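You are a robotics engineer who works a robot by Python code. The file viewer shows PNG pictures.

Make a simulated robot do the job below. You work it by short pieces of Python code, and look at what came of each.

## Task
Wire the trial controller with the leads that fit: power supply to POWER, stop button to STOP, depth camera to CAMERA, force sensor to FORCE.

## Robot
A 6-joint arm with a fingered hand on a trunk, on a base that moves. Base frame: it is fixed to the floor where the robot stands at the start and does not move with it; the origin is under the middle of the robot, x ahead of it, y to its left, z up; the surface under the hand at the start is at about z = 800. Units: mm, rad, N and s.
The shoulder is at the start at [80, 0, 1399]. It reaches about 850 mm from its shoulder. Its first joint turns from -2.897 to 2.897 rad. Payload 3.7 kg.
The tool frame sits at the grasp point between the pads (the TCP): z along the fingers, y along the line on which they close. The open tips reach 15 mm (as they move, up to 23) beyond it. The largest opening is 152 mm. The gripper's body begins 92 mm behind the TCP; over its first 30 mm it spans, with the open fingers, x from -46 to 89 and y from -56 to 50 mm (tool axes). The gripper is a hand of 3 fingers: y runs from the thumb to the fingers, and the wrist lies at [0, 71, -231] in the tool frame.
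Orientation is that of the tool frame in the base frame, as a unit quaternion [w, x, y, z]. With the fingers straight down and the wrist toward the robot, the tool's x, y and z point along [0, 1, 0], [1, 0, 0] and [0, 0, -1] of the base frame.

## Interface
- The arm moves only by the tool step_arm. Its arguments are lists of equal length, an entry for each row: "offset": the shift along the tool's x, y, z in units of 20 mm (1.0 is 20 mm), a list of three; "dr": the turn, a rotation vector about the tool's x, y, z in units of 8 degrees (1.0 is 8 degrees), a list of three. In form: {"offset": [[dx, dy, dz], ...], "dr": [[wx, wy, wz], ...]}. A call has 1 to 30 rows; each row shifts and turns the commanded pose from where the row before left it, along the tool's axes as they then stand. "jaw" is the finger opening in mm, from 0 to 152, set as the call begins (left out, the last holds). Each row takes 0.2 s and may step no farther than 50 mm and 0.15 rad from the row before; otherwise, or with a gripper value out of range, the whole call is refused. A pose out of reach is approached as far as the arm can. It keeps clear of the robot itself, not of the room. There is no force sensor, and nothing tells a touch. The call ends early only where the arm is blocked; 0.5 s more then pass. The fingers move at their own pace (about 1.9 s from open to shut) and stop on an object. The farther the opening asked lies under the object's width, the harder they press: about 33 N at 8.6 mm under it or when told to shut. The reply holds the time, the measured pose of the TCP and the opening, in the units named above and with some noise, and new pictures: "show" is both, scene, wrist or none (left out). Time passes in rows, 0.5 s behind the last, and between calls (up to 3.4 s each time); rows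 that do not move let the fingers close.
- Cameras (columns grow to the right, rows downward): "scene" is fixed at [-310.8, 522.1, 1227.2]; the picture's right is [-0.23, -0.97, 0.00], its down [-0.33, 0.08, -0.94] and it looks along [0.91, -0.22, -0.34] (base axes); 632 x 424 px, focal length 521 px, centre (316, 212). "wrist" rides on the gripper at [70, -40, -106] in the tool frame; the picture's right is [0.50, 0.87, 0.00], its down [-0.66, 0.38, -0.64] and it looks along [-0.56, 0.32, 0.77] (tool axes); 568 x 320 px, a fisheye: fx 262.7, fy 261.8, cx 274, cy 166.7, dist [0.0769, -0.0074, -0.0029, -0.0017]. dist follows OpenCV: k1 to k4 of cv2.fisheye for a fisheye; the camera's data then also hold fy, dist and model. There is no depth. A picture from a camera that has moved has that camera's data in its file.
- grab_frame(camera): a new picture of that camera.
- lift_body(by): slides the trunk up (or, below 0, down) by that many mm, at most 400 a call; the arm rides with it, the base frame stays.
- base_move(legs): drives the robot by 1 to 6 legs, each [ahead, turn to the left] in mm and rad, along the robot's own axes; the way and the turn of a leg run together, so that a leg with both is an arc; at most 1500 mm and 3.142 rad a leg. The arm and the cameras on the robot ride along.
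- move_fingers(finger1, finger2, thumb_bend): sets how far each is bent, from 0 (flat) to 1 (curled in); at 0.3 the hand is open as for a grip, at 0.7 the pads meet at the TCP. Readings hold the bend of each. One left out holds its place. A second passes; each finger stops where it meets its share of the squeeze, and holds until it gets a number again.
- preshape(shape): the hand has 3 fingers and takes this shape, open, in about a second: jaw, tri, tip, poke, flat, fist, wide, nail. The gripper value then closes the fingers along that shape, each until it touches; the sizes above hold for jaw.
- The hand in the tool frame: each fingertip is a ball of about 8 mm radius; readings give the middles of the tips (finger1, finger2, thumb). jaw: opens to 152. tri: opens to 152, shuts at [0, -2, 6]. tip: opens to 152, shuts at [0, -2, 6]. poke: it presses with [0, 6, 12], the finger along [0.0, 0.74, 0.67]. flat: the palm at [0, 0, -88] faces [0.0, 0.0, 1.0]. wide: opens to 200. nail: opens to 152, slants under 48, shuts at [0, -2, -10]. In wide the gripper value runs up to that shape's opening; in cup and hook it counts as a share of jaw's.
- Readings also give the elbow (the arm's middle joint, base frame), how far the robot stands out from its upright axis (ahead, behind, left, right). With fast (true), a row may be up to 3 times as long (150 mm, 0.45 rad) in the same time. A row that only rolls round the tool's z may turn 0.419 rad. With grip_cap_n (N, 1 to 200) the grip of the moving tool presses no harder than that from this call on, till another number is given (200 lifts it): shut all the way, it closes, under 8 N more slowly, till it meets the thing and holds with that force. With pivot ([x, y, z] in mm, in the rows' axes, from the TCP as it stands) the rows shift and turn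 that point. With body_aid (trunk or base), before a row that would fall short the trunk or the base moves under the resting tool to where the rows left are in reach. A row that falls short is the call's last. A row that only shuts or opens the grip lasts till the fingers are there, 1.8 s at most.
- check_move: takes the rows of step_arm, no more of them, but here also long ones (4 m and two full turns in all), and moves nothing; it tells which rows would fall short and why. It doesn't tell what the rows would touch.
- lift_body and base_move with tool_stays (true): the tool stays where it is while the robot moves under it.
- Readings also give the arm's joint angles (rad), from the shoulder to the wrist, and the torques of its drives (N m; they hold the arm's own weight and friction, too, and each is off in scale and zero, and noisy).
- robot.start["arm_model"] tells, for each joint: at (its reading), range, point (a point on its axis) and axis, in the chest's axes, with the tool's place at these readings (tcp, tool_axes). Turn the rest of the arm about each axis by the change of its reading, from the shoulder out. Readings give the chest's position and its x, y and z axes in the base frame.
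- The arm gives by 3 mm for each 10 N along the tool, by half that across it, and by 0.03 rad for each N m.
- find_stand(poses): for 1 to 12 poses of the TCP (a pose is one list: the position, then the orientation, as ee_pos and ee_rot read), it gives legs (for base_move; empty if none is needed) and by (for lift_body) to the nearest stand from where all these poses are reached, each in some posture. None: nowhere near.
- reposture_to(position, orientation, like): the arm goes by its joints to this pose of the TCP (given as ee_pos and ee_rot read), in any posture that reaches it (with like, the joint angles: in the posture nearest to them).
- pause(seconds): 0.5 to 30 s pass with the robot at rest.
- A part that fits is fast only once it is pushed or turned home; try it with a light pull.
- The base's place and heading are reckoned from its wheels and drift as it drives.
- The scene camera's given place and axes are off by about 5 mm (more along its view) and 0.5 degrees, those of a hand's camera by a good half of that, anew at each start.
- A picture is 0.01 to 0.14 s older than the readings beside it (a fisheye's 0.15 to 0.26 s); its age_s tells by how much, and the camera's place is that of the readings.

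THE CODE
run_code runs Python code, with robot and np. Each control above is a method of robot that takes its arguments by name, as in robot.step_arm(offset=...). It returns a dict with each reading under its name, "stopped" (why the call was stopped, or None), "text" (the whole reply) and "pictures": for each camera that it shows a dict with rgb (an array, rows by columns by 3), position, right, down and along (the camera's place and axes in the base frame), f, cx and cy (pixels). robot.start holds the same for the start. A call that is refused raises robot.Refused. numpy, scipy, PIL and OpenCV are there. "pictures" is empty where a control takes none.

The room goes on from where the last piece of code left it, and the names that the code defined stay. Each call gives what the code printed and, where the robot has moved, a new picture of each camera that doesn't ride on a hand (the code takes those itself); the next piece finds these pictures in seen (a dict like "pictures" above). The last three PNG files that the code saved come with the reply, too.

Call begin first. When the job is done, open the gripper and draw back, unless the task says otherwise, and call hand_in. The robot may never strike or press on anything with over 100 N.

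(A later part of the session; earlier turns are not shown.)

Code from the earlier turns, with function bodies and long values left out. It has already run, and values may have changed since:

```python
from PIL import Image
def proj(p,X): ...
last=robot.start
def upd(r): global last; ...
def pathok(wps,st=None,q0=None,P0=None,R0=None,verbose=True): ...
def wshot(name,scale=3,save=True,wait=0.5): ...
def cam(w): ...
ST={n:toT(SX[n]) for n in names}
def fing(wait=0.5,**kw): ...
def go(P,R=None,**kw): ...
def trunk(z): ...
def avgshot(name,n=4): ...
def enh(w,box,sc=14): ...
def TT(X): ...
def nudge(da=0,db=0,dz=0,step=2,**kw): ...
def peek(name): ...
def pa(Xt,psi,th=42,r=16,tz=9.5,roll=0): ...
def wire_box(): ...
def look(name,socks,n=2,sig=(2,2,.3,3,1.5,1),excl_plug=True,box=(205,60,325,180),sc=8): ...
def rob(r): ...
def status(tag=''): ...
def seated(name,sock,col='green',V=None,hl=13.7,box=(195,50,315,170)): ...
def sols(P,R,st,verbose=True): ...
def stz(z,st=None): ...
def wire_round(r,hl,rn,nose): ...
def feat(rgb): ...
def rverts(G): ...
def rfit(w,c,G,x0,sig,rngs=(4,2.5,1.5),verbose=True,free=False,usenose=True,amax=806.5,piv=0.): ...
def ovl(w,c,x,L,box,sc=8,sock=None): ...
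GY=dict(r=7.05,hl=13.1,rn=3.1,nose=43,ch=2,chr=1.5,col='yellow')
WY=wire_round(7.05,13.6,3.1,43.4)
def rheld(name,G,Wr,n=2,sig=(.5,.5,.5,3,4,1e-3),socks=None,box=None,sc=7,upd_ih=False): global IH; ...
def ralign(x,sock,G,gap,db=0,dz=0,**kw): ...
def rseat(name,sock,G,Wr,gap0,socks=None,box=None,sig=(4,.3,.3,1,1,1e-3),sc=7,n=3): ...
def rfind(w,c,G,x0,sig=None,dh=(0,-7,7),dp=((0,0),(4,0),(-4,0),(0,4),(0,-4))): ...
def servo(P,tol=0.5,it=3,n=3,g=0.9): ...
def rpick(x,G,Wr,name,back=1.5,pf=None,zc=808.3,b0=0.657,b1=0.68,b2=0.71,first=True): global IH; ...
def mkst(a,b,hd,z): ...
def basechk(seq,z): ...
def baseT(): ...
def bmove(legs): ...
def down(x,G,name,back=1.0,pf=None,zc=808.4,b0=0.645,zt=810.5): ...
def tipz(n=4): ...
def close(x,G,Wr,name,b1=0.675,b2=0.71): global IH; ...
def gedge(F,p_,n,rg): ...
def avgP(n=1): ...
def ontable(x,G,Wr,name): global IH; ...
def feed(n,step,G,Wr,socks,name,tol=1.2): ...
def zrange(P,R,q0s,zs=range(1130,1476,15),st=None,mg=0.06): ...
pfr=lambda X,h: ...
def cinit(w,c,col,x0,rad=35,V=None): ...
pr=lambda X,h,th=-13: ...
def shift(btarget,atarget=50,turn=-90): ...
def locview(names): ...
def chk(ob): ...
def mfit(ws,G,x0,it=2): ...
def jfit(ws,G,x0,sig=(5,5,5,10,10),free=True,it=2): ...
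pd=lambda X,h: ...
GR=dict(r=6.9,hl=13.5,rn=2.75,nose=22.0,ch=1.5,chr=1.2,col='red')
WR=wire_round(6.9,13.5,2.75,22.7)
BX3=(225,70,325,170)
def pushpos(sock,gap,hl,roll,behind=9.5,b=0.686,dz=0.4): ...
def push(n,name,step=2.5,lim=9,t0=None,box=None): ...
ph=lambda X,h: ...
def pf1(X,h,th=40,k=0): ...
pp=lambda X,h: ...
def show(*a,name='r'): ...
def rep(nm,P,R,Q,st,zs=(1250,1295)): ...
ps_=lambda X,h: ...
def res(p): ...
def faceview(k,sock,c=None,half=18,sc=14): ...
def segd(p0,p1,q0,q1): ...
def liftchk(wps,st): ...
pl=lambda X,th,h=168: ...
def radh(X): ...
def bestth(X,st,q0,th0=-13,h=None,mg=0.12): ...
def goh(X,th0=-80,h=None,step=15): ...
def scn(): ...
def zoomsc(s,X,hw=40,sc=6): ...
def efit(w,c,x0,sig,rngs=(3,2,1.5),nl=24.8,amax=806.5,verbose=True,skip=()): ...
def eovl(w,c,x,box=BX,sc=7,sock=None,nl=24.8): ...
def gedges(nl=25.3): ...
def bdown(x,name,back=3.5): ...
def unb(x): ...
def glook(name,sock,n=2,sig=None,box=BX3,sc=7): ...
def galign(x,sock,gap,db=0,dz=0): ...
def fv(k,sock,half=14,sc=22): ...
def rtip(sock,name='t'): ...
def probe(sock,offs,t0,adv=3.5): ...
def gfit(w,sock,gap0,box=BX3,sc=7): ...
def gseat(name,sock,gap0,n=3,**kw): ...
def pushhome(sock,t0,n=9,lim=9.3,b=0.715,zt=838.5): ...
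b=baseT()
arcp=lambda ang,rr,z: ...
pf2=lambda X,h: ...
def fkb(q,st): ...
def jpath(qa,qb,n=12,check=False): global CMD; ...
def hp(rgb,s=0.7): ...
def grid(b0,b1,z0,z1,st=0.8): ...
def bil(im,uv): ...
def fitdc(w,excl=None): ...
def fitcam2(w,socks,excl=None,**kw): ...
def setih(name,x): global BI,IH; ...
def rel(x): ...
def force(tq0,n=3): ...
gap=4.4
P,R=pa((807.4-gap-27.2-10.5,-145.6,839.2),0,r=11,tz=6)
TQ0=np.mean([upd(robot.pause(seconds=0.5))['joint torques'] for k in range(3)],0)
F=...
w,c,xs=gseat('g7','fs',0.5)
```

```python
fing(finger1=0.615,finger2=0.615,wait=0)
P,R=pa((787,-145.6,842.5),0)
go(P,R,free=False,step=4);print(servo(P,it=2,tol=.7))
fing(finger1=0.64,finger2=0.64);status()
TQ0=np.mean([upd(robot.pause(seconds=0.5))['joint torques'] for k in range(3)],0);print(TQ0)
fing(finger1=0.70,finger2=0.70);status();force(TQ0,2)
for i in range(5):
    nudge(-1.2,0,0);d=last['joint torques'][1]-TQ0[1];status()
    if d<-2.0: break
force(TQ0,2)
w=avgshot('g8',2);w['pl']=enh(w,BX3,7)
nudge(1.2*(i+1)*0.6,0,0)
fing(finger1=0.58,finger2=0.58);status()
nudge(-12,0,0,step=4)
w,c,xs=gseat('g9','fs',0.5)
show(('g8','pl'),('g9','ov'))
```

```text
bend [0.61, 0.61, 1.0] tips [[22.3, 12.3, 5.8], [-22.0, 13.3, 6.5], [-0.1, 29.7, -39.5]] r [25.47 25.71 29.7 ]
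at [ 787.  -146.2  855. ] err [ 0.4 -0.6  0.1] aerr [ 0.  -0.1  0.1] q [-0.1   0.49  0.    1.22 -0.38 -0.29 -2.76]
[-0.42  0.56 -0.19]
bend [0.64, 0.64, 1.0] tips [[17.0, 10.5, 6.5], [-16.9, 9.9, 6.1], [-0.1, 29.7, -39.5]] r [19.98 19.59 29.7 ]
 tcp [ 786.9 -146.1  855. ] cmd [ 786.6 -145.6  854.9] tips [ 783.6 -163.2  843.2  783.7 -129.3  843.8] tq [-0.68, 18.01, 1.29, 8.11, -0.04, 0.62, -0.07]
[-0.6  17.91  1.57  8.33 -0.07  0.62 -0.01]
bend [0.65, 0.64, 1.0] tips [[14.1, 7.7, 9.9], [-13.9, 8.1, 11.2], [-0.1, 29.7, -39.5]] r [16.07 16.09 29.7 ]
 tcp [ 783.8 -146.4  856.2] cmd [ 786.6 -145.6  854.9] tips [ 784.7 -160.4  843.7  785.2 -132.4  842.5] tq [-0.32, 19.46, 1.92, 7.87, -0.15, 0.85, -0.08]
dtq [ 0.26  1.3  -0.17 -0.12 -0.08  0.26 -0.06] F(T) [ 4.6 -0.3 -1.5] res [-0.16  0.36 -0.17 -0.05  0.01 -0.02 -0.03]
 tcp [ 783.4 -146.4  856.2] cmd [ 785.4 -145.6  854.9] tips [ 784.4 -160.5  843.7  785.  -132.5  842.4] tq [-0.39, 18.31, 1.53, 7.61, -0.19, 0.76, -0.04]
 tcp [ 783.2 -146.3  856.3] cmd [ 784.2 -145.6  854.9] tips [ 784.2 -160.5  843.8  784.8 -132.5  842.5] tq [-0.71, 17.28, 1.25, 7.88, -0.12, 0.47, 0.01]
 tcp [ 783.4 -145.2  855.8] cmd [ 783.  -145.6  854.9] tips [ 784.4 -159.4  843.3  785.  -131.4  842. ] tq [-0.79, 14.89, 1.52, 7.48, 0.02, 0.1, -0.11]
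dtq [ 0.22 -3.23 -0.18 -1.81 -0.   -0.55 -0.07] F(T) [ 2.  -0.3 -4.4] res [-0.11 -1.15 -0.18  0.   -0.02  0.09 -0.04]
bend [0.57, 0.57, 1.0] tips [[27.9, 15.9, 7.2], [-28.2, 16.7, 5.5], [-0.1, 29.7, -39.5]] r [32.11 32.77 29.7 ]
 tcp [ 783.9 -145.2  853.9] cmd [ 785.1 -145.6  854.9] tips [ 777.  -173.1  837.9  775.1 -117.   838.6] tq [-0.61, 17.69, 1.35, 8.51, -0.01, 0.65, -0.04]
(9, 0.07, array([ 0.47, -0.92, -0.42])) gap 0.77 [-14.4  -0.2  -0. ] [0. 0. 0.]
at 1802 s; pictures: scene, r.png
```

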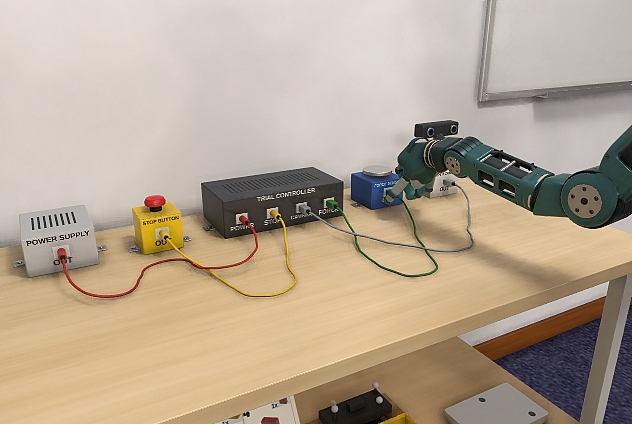

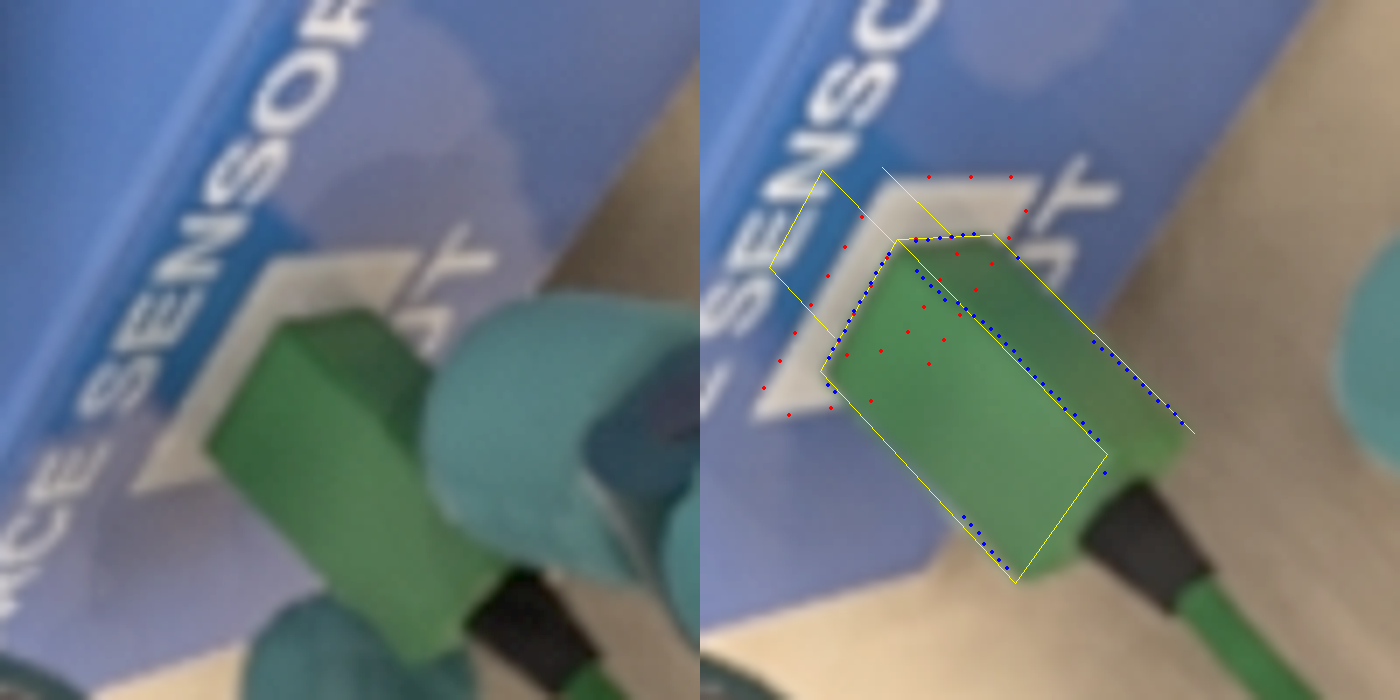

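```python
fing(finger1=0.615,finger2=0.615,wait=0)
P,R=pa((785.5,-145.8,843.8),0)
go(P,R,free=False,step=4)
fing(finger1=0.64,finger2=0.64);status()
TQ0=np.mean([upd(robot.pause(seconds=0.5))['joint torques'] for k in range(3)],0);print(TQ0)
fing(finger1=0.70,finger2=0.70);status();F=force(TQ0,2)
tot=0
for i in range(6):
    nudge(-1.2,0,np.clip(-0.2*F[2],-0.6,0.6));tot+=1.2;F=force(TQ0,2);status()
    if F[0]<-3.5: break
w=avgshot('g8',2);w['pl']=enh(w,BX3,7)
nudge(2.5,0,0)
fing(finger1=0.58,finger2=0.58);status()
go(*pa((772,-145.6,840),0),free=False,step=4)
w,c,xs=gseat('g9','fs',0.5)
show(('g8','pl'),('g9','ov'))
```

```text
bend [0.61, 0.61, 1.0] tips [[21.4, 13.2, 5.9], [-21.7, 13.5, 6.4], [-0.1, 29.7, -39.5]] r [25.14 25.56 29.7 ]
at [ 784.4 -146.1  855.9] err [-0.7 -0.3 -0.3] aerr [-0.2 -0.   0. ] q [-0.1   0.48  0.    1.23 -0.37 -0.3  -2.77]
bend [0.64, 0.64, 1.0] tips [[16.9, 10.3, 6.4], [-18.9, 10.1, 6.3], [-0.1, 29.7, -39.5]] r [19.79 21.43 29.7 ]
 tcp [ 784.2 -146.   856.1] cmd [ 785.1 -145.8  856.2] tips [ 780.8 -162.9  844.5  780.9 -127.1  844.6] tq [-0.58, 17.83, 1.6, 8.36, -0.05, 0.6, -0.07]
[-0.54 18.02  1.48  8.06 -0.07  0.66 -0.02]
bend [0.65, 0.63, 1.0] tips [[12.7, 7.7, 9.5], [-13.6, 8.0, 12.0], [-0.1, 29.7, -39.5]] r [14.85 15.78 29.7 ]
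 tcp [ 782.6 -144.8  858.5] cmd [ 785.1 -145.8  856.2] tips [ 783.3 -157.5  846.3  784.7 -131.2  844.2] tq [-0.29, 18.26, 1.07, 7.43, -0.11, 0.8, -0.07]
dtq [ 0.18  0.57  0.18 -0.62 -0.03  0.15 -0.02] F(T) [ 5.5 -0.  -2.8] res [-0.12  0.11  0.18 -0.03 -0.   -0.   -0.02]
dtq [ 0.27 -0.03 -0.08 -0.69 -0.06  0.04 -0.06] F(T) [ 4.4 -0.3 -2.6] res [-0.15 -0.12 -0.08 -0.02  0.    0.01 -0.03]
 tcp [ 782.5 -145.   858.6] cmd [ 783.9 -145.8  856.8] tips [ 783.4 -157.8  846.4  784.6 -131.4  844.3] tq [-0.08, 18.1, 1.42, 7.39, -0.13, 0.7, -0.08]
dtq [ 0.09 -0.11 -0.27 -0.12 -0.06  0.04 -0.07] F(T) [ 1.2 -0.3 -0.5] res [-0.17 -0.24 -0.27 -0.02 -0.    0.02 -0.03]
 tcp [ 782.1 -145.   858.8] cmd [ 782.7 -145.8  857.3] tips [ 783.1 -157.8  846.6  784.3 -130.   844.7] tq [-0.3, 18.03, 1.09, 8.08, -0.15, 0.69, -0.07]
dtq [-0.04 -2.42  0.04 -0.89  0.07 -0.34  0.01] F(T) [-0.4  0.2 -1.9] res [ 0.1  -1.01  0.04  0.05 -0.    0.07 -0.01]
 tcp [ 780.2 -145.4  857.5] cmd [ 781.5 -145.8  857.4] tips [ 781.1 -158.3  845.3  781.9 -131.4  843.6] tq [-0.49, 15.53, 1.58, 7.06, 0.02, 0.31, -0.01]
dtq [ 0.05 -4.    0.02 -1.48  0.03 -0.64 -0.06] F(T) [-1.4 -0.2 -2.8] res [-0.03 -1.55  0.02  0.03 -0.02  0.11 -0.03]
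 tcp [ 782.1 -145.4  859.1] cmd [ 780.3 -145.8  857.8] tips [ 783.2 -158.2  846.9  783.9 -131.3  845.3] tq [-0.42, 14.07, 1.61, 6.71, -0.04, 0.03, -0.08]
dtq [-0.46 -4.41  0.21 -1.08  0.1  -0.76 -0.01] F(T) [-5.8  0.2 -0.8] res [-0.07 -1.52  0.21  0.02 -0.03  0.11 -0.03]
 tcp [ 781.7 -145.4  859.4] cmd [ 779.1 -145.8  858.3] tips [ 783.8 -158.7  846.6  783.5 -131.3  845.6] tq [-0.87, 13.56, 1.74, 6.74, -0.01, -0.1, -0.02]
bend [0.57, 0.57, 1.0] tips [[28.3, 16.5, 6.2], [-28.9, 17.3, 6.9], [-0.1, 29.7, -39.5]] r [32.76 33.68 29.7 ]
 tcp [ 782.  -145.4  858.9] cmd [ 781.6 -145.8  858.3] tips [ 774.  -173.7  843.2  773.8 -116.5  842.1] tq [-0.67, 17.63, 1.42, 8.03, -0.06, 0.59, 0.0]
at [ 770.5 -146.5  853.2] err [-1.1 -0.9  0.8] aerr [-0.  -0.2  0. ] q [-0.1   0.44  0.    1.3  -0.36 -0.32 -2.78]
(10, 0.06, array([ 0.01, -0.53, -0.34])) gap 0.95 [-14.5  -0.4  -0. ] [0. 0. 0.]
at 1820 s; pictures: scene, r.png
```

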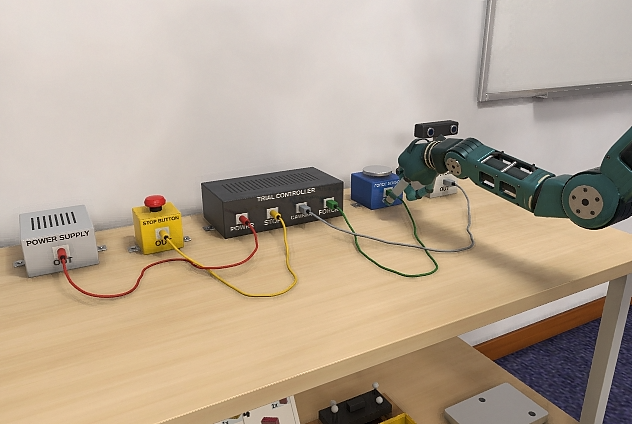

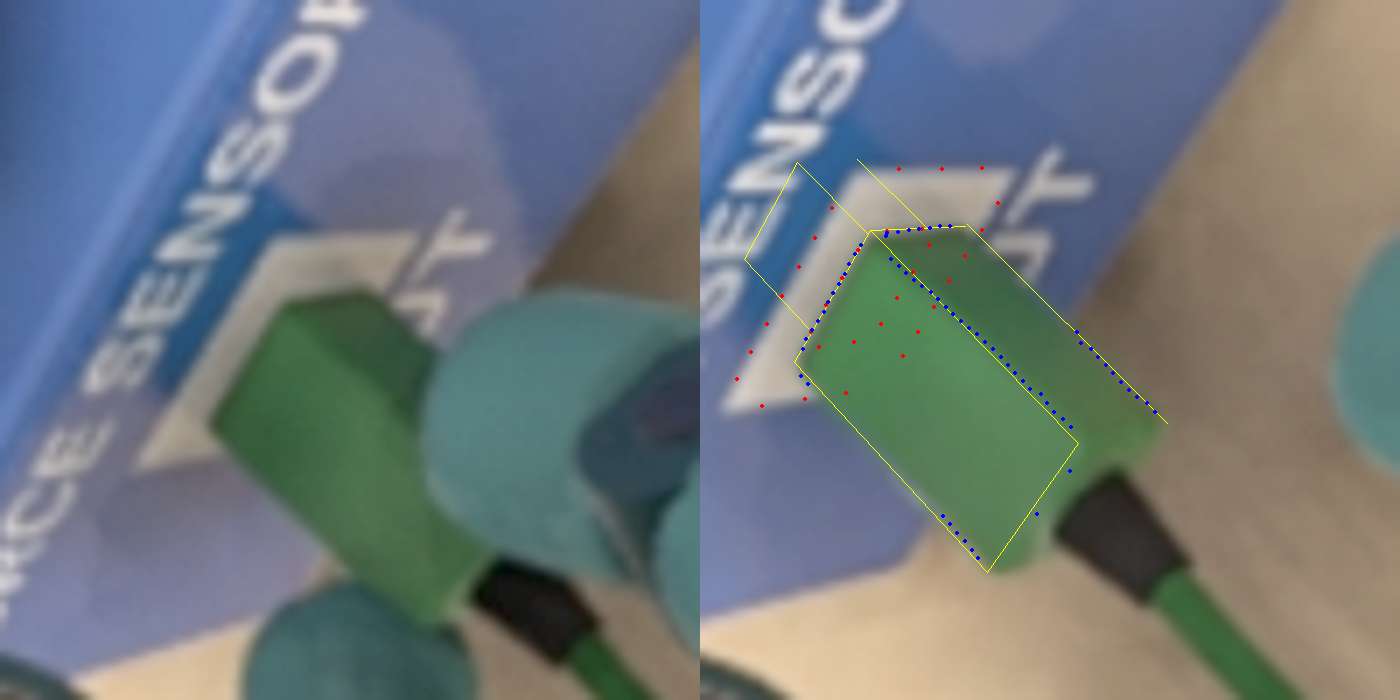

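```python
fing(finger1=0.6,finger2=0.6,wait=0)
P,R=pa((807.4-0.5-27.2-10.5,-145.6,838.8),0,r=11,tz=6)
go(P,R,free=False,step=3);status()
TQ0=np.mean([upd(robot.pause(seconds=0.5))['joint torques'] for k in range(3)],0);t0=TQ0[1];print(TQ0)
fing(finger1=0.695,finger2=0.695);status()
fing(finger1=0.712,finger2=0.712,wait=0);status()
F=force(TQ0,1)
for i in range(8):
    nudge(2.0,np.clip(-0.15*F[1],-.4,.4),np.clip(0.2-0.25*F[2],-0.7,0.5),step=3);F=force(TQ0,1);status()
    if last['joint torques'][1]-t0>12 or abs(last['fingertips'][0][0]-last['fingertips'][1][0])>22.5: break
w=wshot('g5',save=False,wait=0.5);w['pl']=enh(w,(200,30,360,190),5)
show(('g5','pl'))
```

```text
bend [0.6, 0.6, 1.0] tips [[24.5, 14.1, 5.8], [-23.7, 13.5, 6.0], [-0.1, 29.7, -39.5]] r [28.27 27.28 29.7 ]
at [ 769.  -146.8  848. ] err [-0.3 -1.2  1.1] aerr [ 0.  -0.2 -0.1] q [-0.1   0.43  0.    1.29 -0.38 -0.3  -2.76]
 tcp [ 769.  -146.8  848. ] cmd [ 769.3 -145.6  846.9] tips [ 762.4 -171.3  834.2  763.  -123.1  834.5] tq [-0.8, 17.29, 1.55, 8.06, -0.12, 0.63, -0.04]
[-0.77 17.15  1.4   8.21 -0.06  0.61 -0.04]
bend [0.69, 0.69, 1.0] tips [[8.7, 4.8, 6.7], [-9.3, 5.6, 6.1], [0.0, 30.1, -40.6]] r [ 9.94 10.86 30.1 ]
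 tcp [ 767.7 -145.9  847.2] cmd [ 769.3 -145.6  846.9] tips [ 768.6 -154.6  839.   767.6 -136.6  838.9] tq [-0.4, 18.32, 1.57, 8.81, -0.13, 0.84, -0.06]
bend [0.69, 0.69, 1.0] tips [[9.0, 4.2, 7.2], [-8.3, 4.4, 8.4], [0.1, 28.7, -41.7]] r [ 9.93  9.39 28.7 ]
 tcp [ 767.8 -146.1  846.5] cmd [ 769.3 -145.6  846.9] tips [ 769.6 -155.1  838.4  770.2 -137.8  837.3] tq [-0.33, 18.25, 1.57, 8.46, -0.1, 0.83, -0.09]
dtq [ 0.5   1.37  0.26  0.15 -0.09  0.27 -0.02] F(T) [ 3.8 -0.4 -0.8] res [ 0.07  0.25  0.26  0.02  0.01 -0.02  0.02]
dtq [ 0.54  2.62  0.13  0.79 -0.06  0.5  -0.  ] F(T) [ 3.9 -0.2  0.5] res [ 0.21  0.67  0.13  0.07  0.04 -0.05  0.02]
 tcp [ 768.1 -146.2  846.4] cmd [ 771.3 -145.5  847.3] tips [ 769.8 -155.2  838.3  770.5 -137.9  837.2] tq [-0.23, 19.77, 1.53, 9.0, -0.12, 1.11, -0.04]
dtq [ 0.72  4.56 -0.12  1.33 -0.17  0.86 -0.02] F(T) [ 6.6 -0.5  0.9] res [ 0.08  1.19 -0.12  0.05  0.03 -0.09  0.03]
 tcp [ 768.4 -145.1  845.9] cmd [ 773.3 -145.5  847.4] tips [ 770.1 -154.1  837.7  770.7 -136.8  836.7] tq [-0.05, 21.71, 1.28, 9.54, -0.23, 1.47, -0.06]
dtq [ 0.6   6.75 -0.22  1.7  -0.12  1.16  0.01] F(T) [ 9.4 -0.1  0.8] res [ 0.05  2.19 -0.22  0.05  0.06 -0.16  0.02]
 tcp [ 768.9 -144.7  845.8] cmd [ 775.3 -145.4  847.4] tips [ 770.6 -153.8  837.7  771.2 -136.5  836.6] tq [-0.17, 23.9, 1.18, 9.91, -0.18, 1.77, -0.03]
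dtq [ 0.34  5.26  0.17  1.88 -0.11  0.94  0.03] F(T) [ 4.7 -0.1  2.6] res [ 0.05  1.59  0.17  0.04  0.03 -0.12  0.03]
 tcp [ 773.6 -145.4  845.7] cmd [ 777.3 -145.4  847.4] tips [ 774.1 -154.1  837.8  774.6 -135.5  837.2] tq [-0.43, 22.41, 1.57, 10.09, -0.17, 1.55, -0.01]
dtq [ 0.41  7.32  0.5   2.01 -0.14  1.28  0.1 ] F(T) [9.4 0.1 1.5] res [ 0.03  2.32  0.5   0.03  0.01 -0.18  0.08]
 tcp [ 773.8 -145.5  845.7] cmd [ 779.3 -145.4  846.9] tips [ 774.3 -154.2  837.8  774.8 -135.6  837.2] tq [-0.36, 24.47, 1.9, 10.22, -0.2, 1.89, 0.06]
dtq [ 0.36  7.79  0.26  1.65 -0.13  1.4   0.07] F(T) [13.1  0.2 -0.3] res [-0.15  2.37  0.26 -0.01  0.02 -0.18  0.04]
 tcp [ 774.3 -145.   844.8] cmd [ 781.3 -145.4  846.7] tips [ 774.8 -153.7  836.9  775.3 -135.1  836.3] tq [-0.41, 24.94, 1.66, 9.86, -0.19, 2.01, 0.03]
dtq [ 0.93  9.7   0.08  2.42 -0.19  1.79  0.02] F(T) [15.4 -0.2  0.6] res [ 0.06  2.76  0.08  0.02  0.08 -0.21  0.03]
 tcp [ 774.5 -145.   845.3] cmd [ 783.3 -145.5  847. ] tips [ 775.4 -153.5  837.   775.  -136.9  836.4] tq [0.16, 26.85, 1.48, 10.63, -0.25, 2.4, -0.02]
dtq [ 1.03 12.32  0.08  3.98 -0.24  2.15 -0.01] F(T) [12.8 -0.4  4.7] res [ 0.12  3.82  0.08  0.01  0.13 -0.28  0.03]
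 tcp [ 776.5 -144.4  844.5] cmd [ 785.3 -145.4  847.1] tips [ 776.9 -153.3  836.5  777.1 -135.7  837.1] tq [0.26, 29.47, 1.48, 12.19, -0.3, 2.76, -0.05]
at 1836 s; pictures: scene, r.png
```

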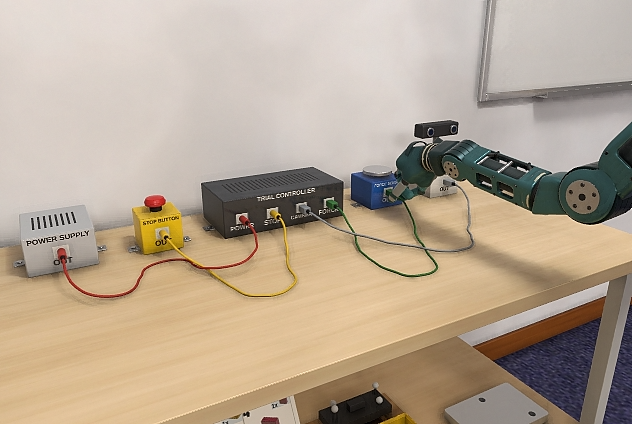

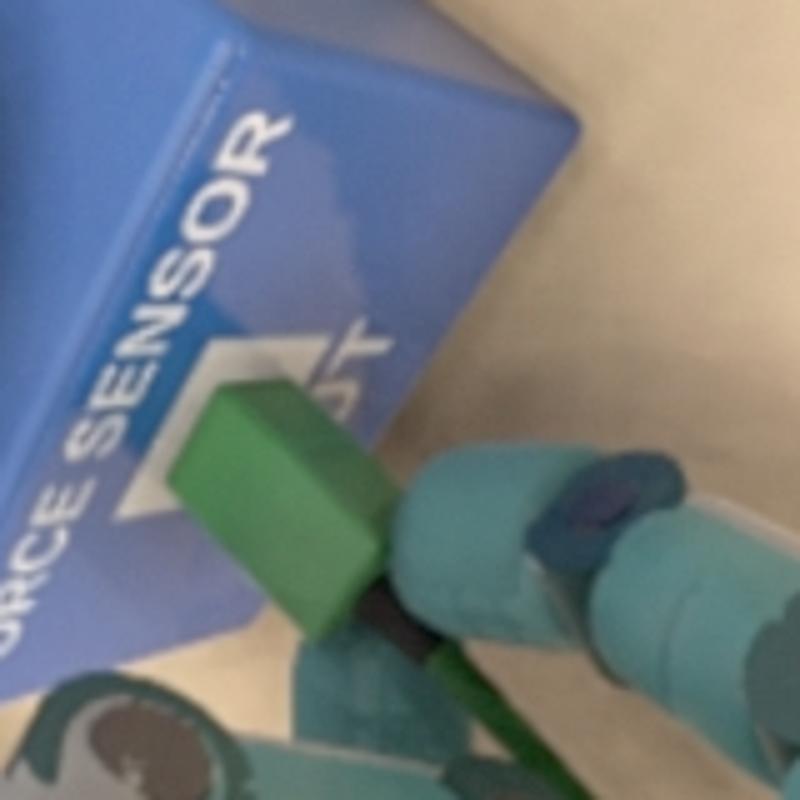

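```python
nudge(-8,0,-0.7,step=3);status()
nudge(-7,0,-0.8,step=3);status()
fing(finger1=0.58,finger2=0.58);status()
go(*pa((772,-145.6,840),0),free=False,step=4)
w,c,xs=gseat('g10','fs',0.3)
show(('g7','pl'),('g10','ov'))
```

```text
tcp [ 773.4 -145.9  844.8] cmd [ 777.3 -145.4  846.4] tips [ 773.8 -154.8  836.8  773.9 -137.2  837.4] tq [0.5, 21.45, 1.3, 9.95, -0.18, 1.39, -0.08]
 tcp [ 772.6 -144.8  846.2] cmd [ 770.3 -145.4  845.6] tips [ 773.1 -153.8  838.2  773.2 -136.2  838.8] tq [-1.03, 15.36, 1.49, 7.89, -0.09, 0.37, -0.02]
bend [0.57, 0.57, 1.0] tips [[28.2, 15.9, 6.4], [-27.8, 15.4, 5.2], [0.1, 29.2, -39.7]] r [32.37 31.78 29.2 ]
 tcp [ 771.1 -145.3  845.2] cmd [ 770.3 -145.4  845.6] tips [ 763.8 -173.5  829.8  763.1 -117.5  831. ] tq [-0.59, 16.96, 1.46, 8.1, -0.05, 0.6, -0.01]
at [ 772.  -144.2  851.9] err [ 0.4  1.4 -0.5] aerr [-0.1 -0.2  0.2] q [-0.11  0.44  0.    1.29 -0.37 -0.31 -2.77]
(10, 0.08, array([-0.78, -0.68, -0.73])) gap 0.08 [-13.7   0.2   0. ] [ 0.  0. -0.]
at 1841 s; pictures: scene, r.png
```

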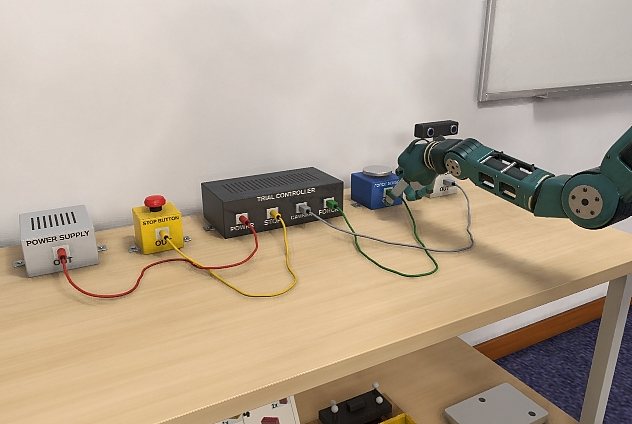

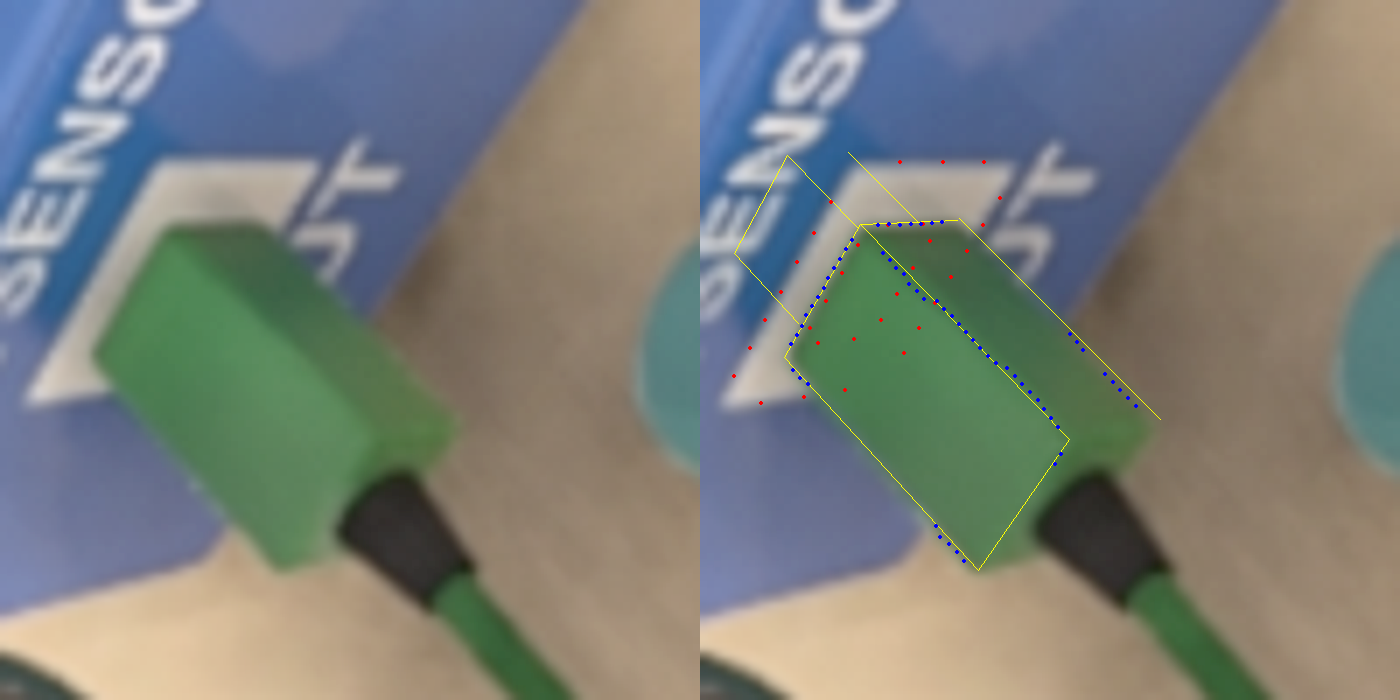

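```python
nudge(-8,0,35,step=8)
print(ST)
for k in ST:
    if ST[k][1]>-100:
        print(k);pathok([pa((750,ST[k][1],880),0)])
```

```text
{'power': array([807.36, 229.35, 838.85]), 'stop': array([807.37, 159.28, 838.87]), 'cam': array([807.42,  89.18, 838.85]), 'force': array([807.4 ,  19.05, 838.81]), 'fs': array([ 807.29, -146.27,  838.79]), 'sb': array([807.3 , 394.43, 838.9 ]), 'dc': array([ 807.4 , -325.7 ,  838.85]), 'ps': array([807.3 , 574.62, 838.85])}
power
  q [-0.77  1.15  0.    0.05 -1.77 -0.71 -1.15] worst 30.2 margin 0.02 jump 0.24 elbow [ 361.   34. 1157.] min 966
stop
  q [-0.7   0.89  0.    0.58 -1.47 -0.7  -1.58] worst 0.1 margin 0.17 jump 0.14 elbow [ 347.   -8. 1077.] min 966
cam
  q [-0.59  0.66  0.    1.04 -1.16 -0.66 -1.98] worst 0.0 margin 0.17 jump 0.08 elbow [ 325.  -60. 1017.] min 966
force
  q [-0.47  0.53  0.    1.28 -0.92 -0.61 -2.25] worst 0.0 margin 0.17 jump 0.07 elbow [ 310. -101.  988.] min 966
sb
  q [-0.88  1.22  0.    0.03 -1.74 -0.62 -1.11] worst 126.7 margin 0.0 jump 0.31 elbow [ 338.   63. 1178.] min 966
ps
  q [-0.97  1.26  0.    0.03 -1.75 -0.54 -1.05] worst 248.1 margin 0.0 jump 0.27 elbow [ 316.   84. 1194.] min 966
at 1842 s; pictures: scene
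```

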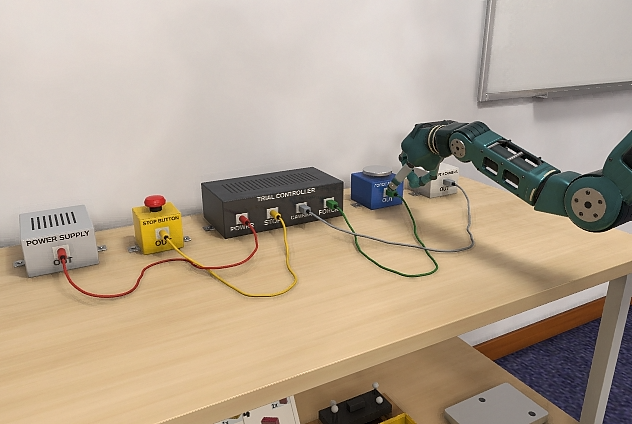

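```python
def bxat(sock,h=40):
    w=wshot('tmp',save=False,wait=0.3);uv=proj(cam(w),TT(np.array([ST[sock]-[12,0,0]])))[0];u,v=int(uv[0]),int(uv[1]);v=max(v,h)
    return (u-h,v-h,u+h,v+h)
status()
go(*pa((762,-80,878),0),step=15)
go(*pa((765,22,876),0),step=15);status()
b=bxat('force');w,c,xs=gseat('v1','force',0.3,box=b,sc=7)
go(*pa((765,92,876),0),step=15)
b=bxat('cam');w,c,xs=gseat('v2','cam',0.3,box=b,sc=7)
show(('v1','pl'),('v2','pl'))
show(('v1','ov'),('v2','ov'),name='s')
Image.fromarray(w['rgb']).resize((1136,640)).save('w.png')
```

```text
tcp [ 762.6 -145.8  888.1] cmd [ 763.6 -145.6  887.4] tips [ 755.3 -174.   872.7  754.6 -118.   873.9] tq [-0.43, 17.48, 1.58, 8.5, -0.02, 0.56, -0.02]
at [761.4 -81.1 891.9] err [-0.2 -1.1  1.5] aerr [-0.1 -0.2  0.2] q [-0.26  0.46  0.    1.41 -0.57 -0.5  -2.6 ]
at [764.2  23.6 887.2] err [-0.4  1.6 -1.2] aerr [-0.1 -0.2  0.2] q [-0.46  0.58  0.    1.17 -0.99 -0.56 -2.16]
 tcp [764.2  23.6 887.2] cmd [764.5  22.4 888.1] tips [756.8  -4.7 871.8 756.2  51.3 873. ] tq [-0.76, 20.02, 1.56, 8.59, -0.29, 0.18, -0.03]
Traceback (most recent call last):
  File "code325", line 7, in <module>
    b=bxat('force');w,c,xs=gseat('v1','force',0.3,box=b,sc=7)
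  File "code325", line 2, in bxat
    w=wshot('tmp',save=False,wait=0.3);uv=proj(cam(w),TT(np.array([ST[sock]-[12,0,0]])))[0];u,v=int(uv[0]),int(uv[1]);v=max(v,h)
  File "code14", line 3, in wshot
    if wait: upd(robot.pause(seconds=wait))
                 ~~~~~~~~~~~^^^^^^^^^^^^^^
Refused: 0.3 is not a number from 0.5 to 30
at 1846 s; pictures: scene
```

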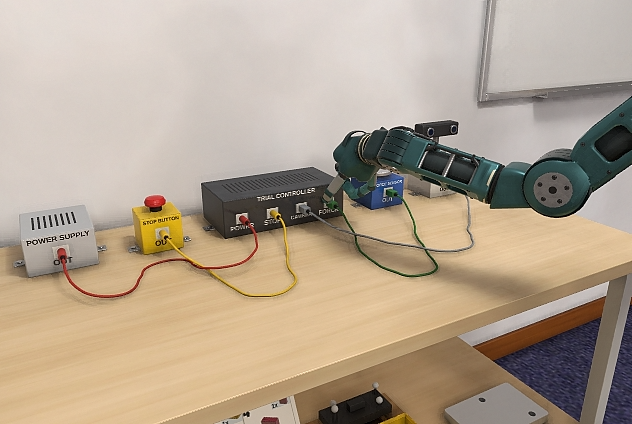

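```python
def bxat(sock,h=40):
    w=wshot('tmp',save=False,wait=0.5);uv=proj(cam(w),TT(np.array([ST[sock]-[12,0,0]])))[0];u,v=int(uv[0]),int(uv[1]);v=max(v,h)
    return (u-h,v-h,u+h,v+h)
b=bxat('force');w,c,xs=gseat('v1','force',0.3,box=b,sc=9)
go(*pa((765,92,876),0),step=15)
b=bxat('cam');w,c,xs=gseat('v2','cam',0.3,box=b,sc=9)
show(('v1','pl'),('v2','pl'))
show(('v1','ov'),('v2','ov'),name='s')
Image.fromarray(w['rgb']).resize((1136,640)).save('w.png')
```

```text
(12, 0.09, array([-0.65, -1.28, -1.08])) gap 0.37 [-14.   0.   0.] [0. 0. 0.]
at [764.2  91.  888.8] err [-0.4 -1.   0.4] aerr [-0.1 -0.3  0.1] q [-0.58  0.73  0.    0.89 -1.26 -0.62 -1.86]
(13, 0.1, array([-0.58, -0.2 , -0.33])) gap 0.06 [-13.7   0.    0. ] [ 0. -0.  0.]
at 1849 s; pictures: scene, r.png, s.png, w.png
```

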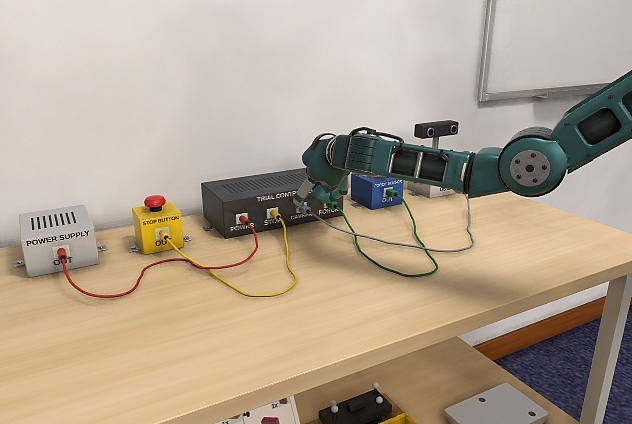

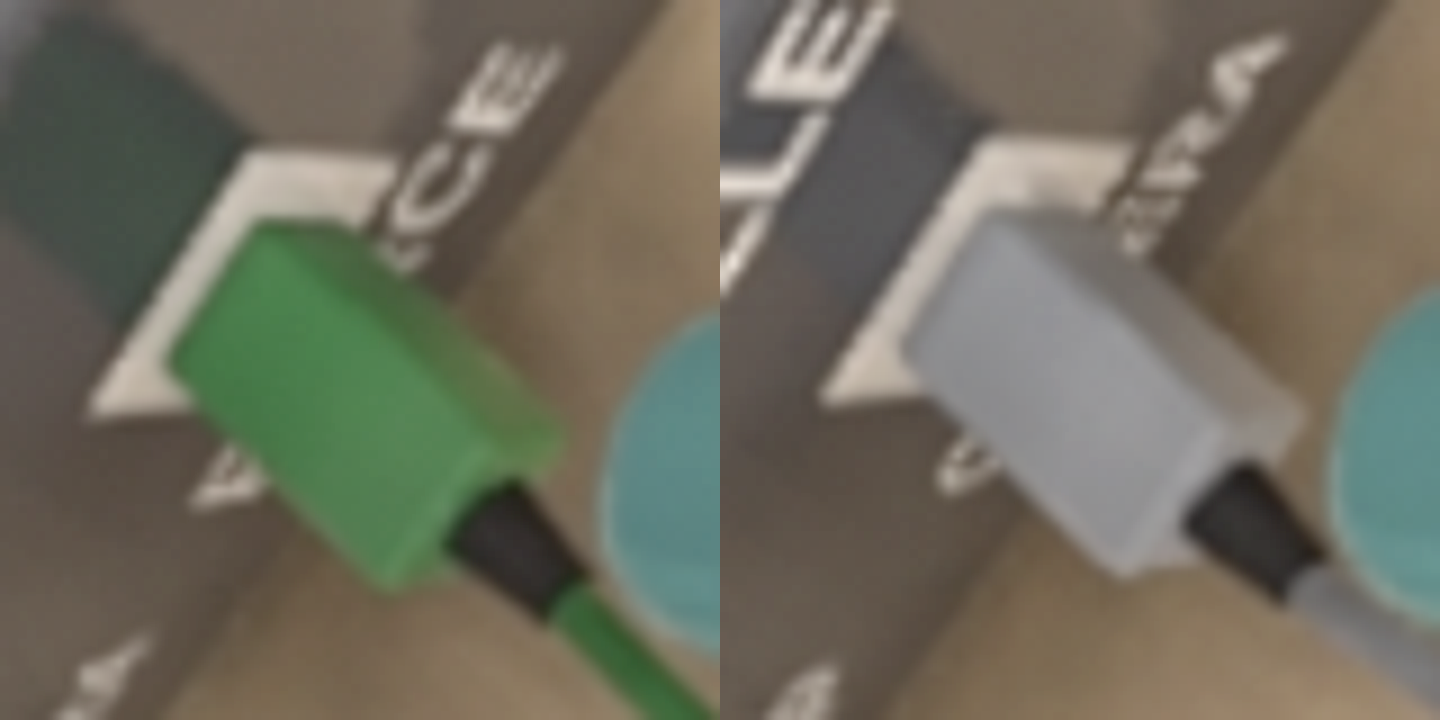

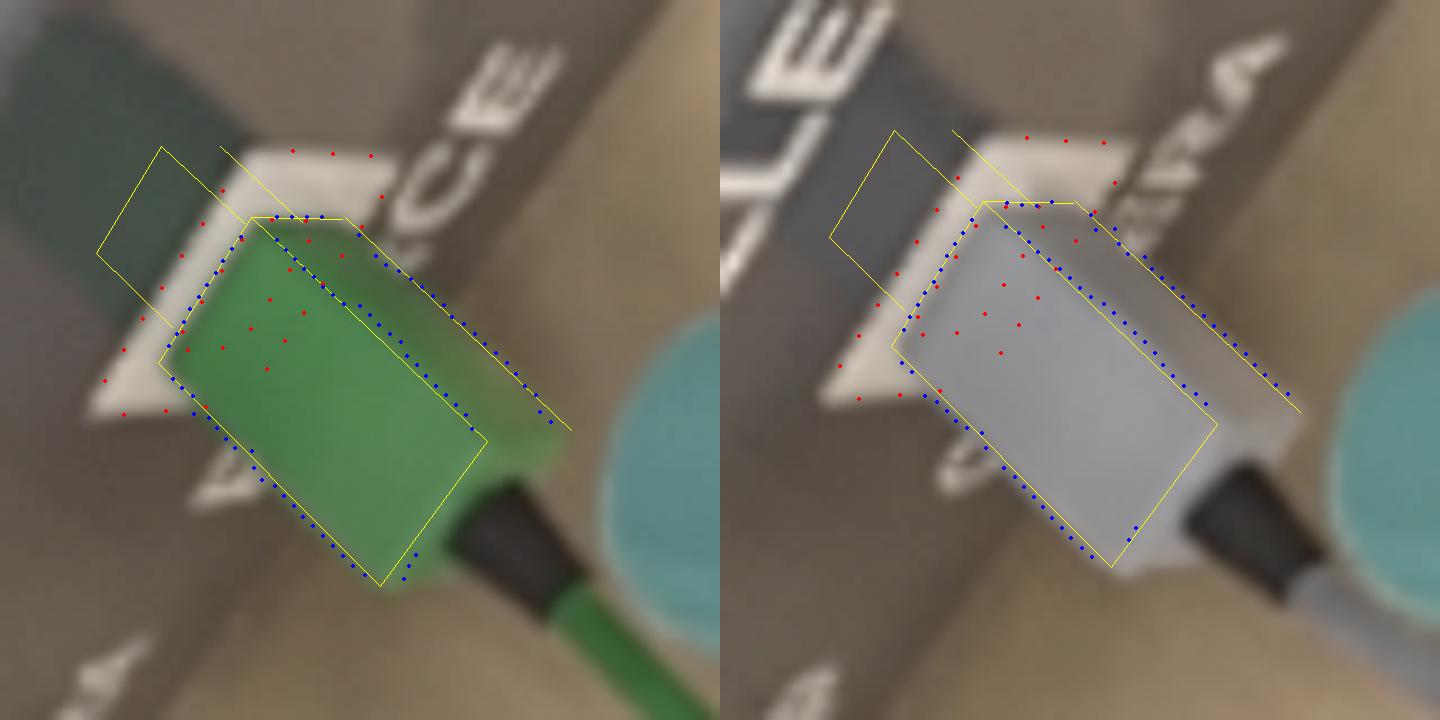

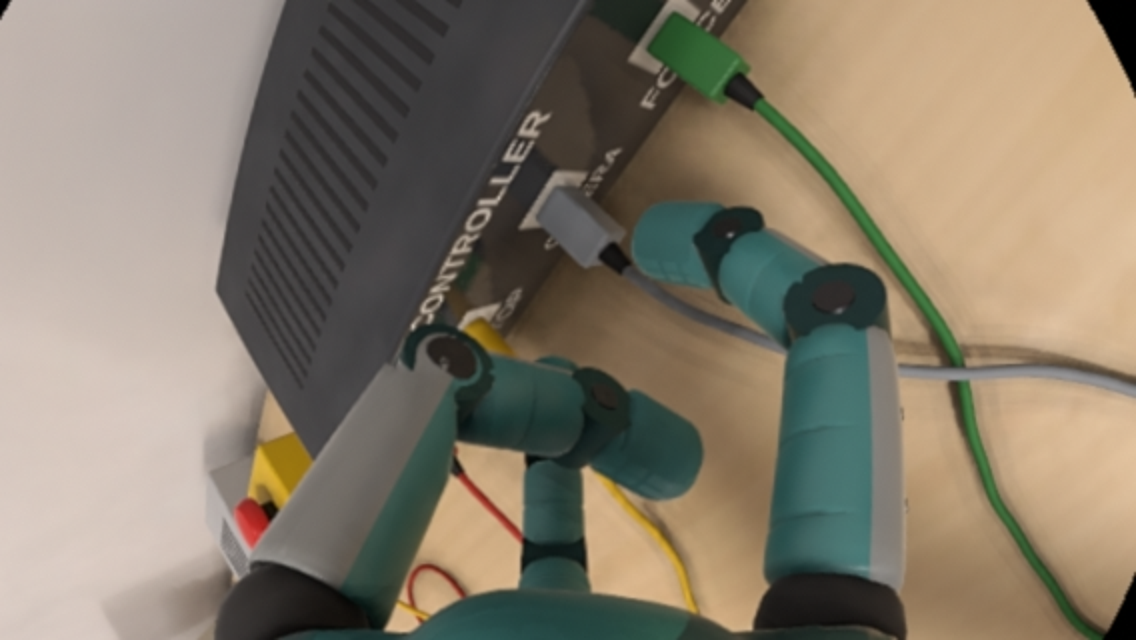

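```python
nudge(-15,0,5,step=10)
trunk(1205)
pathok([pa((755,160,880),0),pa((745,195,880),0)])
pathok([pa((755,160,880),10),pa((750,215,880),15)])
```

```text
trunk 1206.3 None elbow [329. -59. 969.]
  q [-0.69  0.89  0.    0.81 -1.22 -0.75 -1.92] worst 0.1 margin 0.78 jump 0.12 elbow [ 346.  -10. 1018.] min 976
  q [-0.75  0.99  0.    0.6  -1.36 -0.77 -1.74] worst 0.1 margin 0.56 jump 0.12 elbow [ 347.   15. 1048.] min 976
  q [-0.64  0.79  0.    1.   -0.93 -0.59 -2.23] worst 0.0 margin 0.75 jump 0.06 elbow [341. -34. 992.] min 971
  q [-0.69  0.9   0.    0.79 -1.05 -0.5  -2.09] worst 0.1 margin 0.75 jump 0.08 elbow [ 348.   -9. 1022.] min 971
at 1852 s; pictures: scene
```

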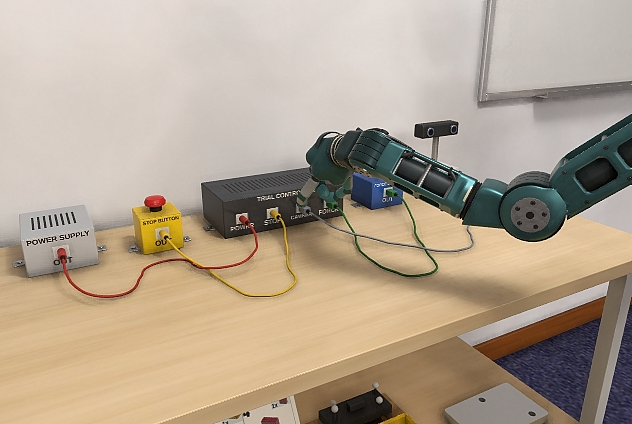

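```python
go(*pa((755,160,882),10),step=15)
b=bxat('stop');w,c,xs=rseat('v3','stop',GY,WY,0.3,box=b,sc=9)
go(*pa((752,222,882),15),step=15)
b=bxat('power');w,c,xs=rseat('v4','power',GR,WR,0.3,box=b,sc=9)
show(('v3','pl'),('v4','pl'))
show(('v3','ov'),('v4','ov'),name='s')
Image.fromarray(w['rgb']).resize((1136,640)).save('w.png')
```

```text
at [755.9 160.2 893.2] err [ 1.3  0.3 -1.2] aerr [-0.   0.1 -0.1] q [-0.64  0.8   0.    1.   -0.94 -0.6  -2.22]
v3 (15, 0.1, array([-1.61,  0.03, -0.37])) gap 0.44 [-14.    0.2  -0.2] [ 0.3 -0.1]
at [751.  222.4 893.8] err [-0.6  0.5 -0.6] aerr [-0.  -0.1 -0.1] q [-0.7   0.94  0.    0.71 -1.12 -0.5  -2.01]
v4 (15, 0.11, array([-0.78, -0.12, -0.21])) gap 0.03 [-13.5   0.2  -0.1] [-0.1 -0.2]
at 1857 s; pictures: scene, r.png, s.png, w.png
```

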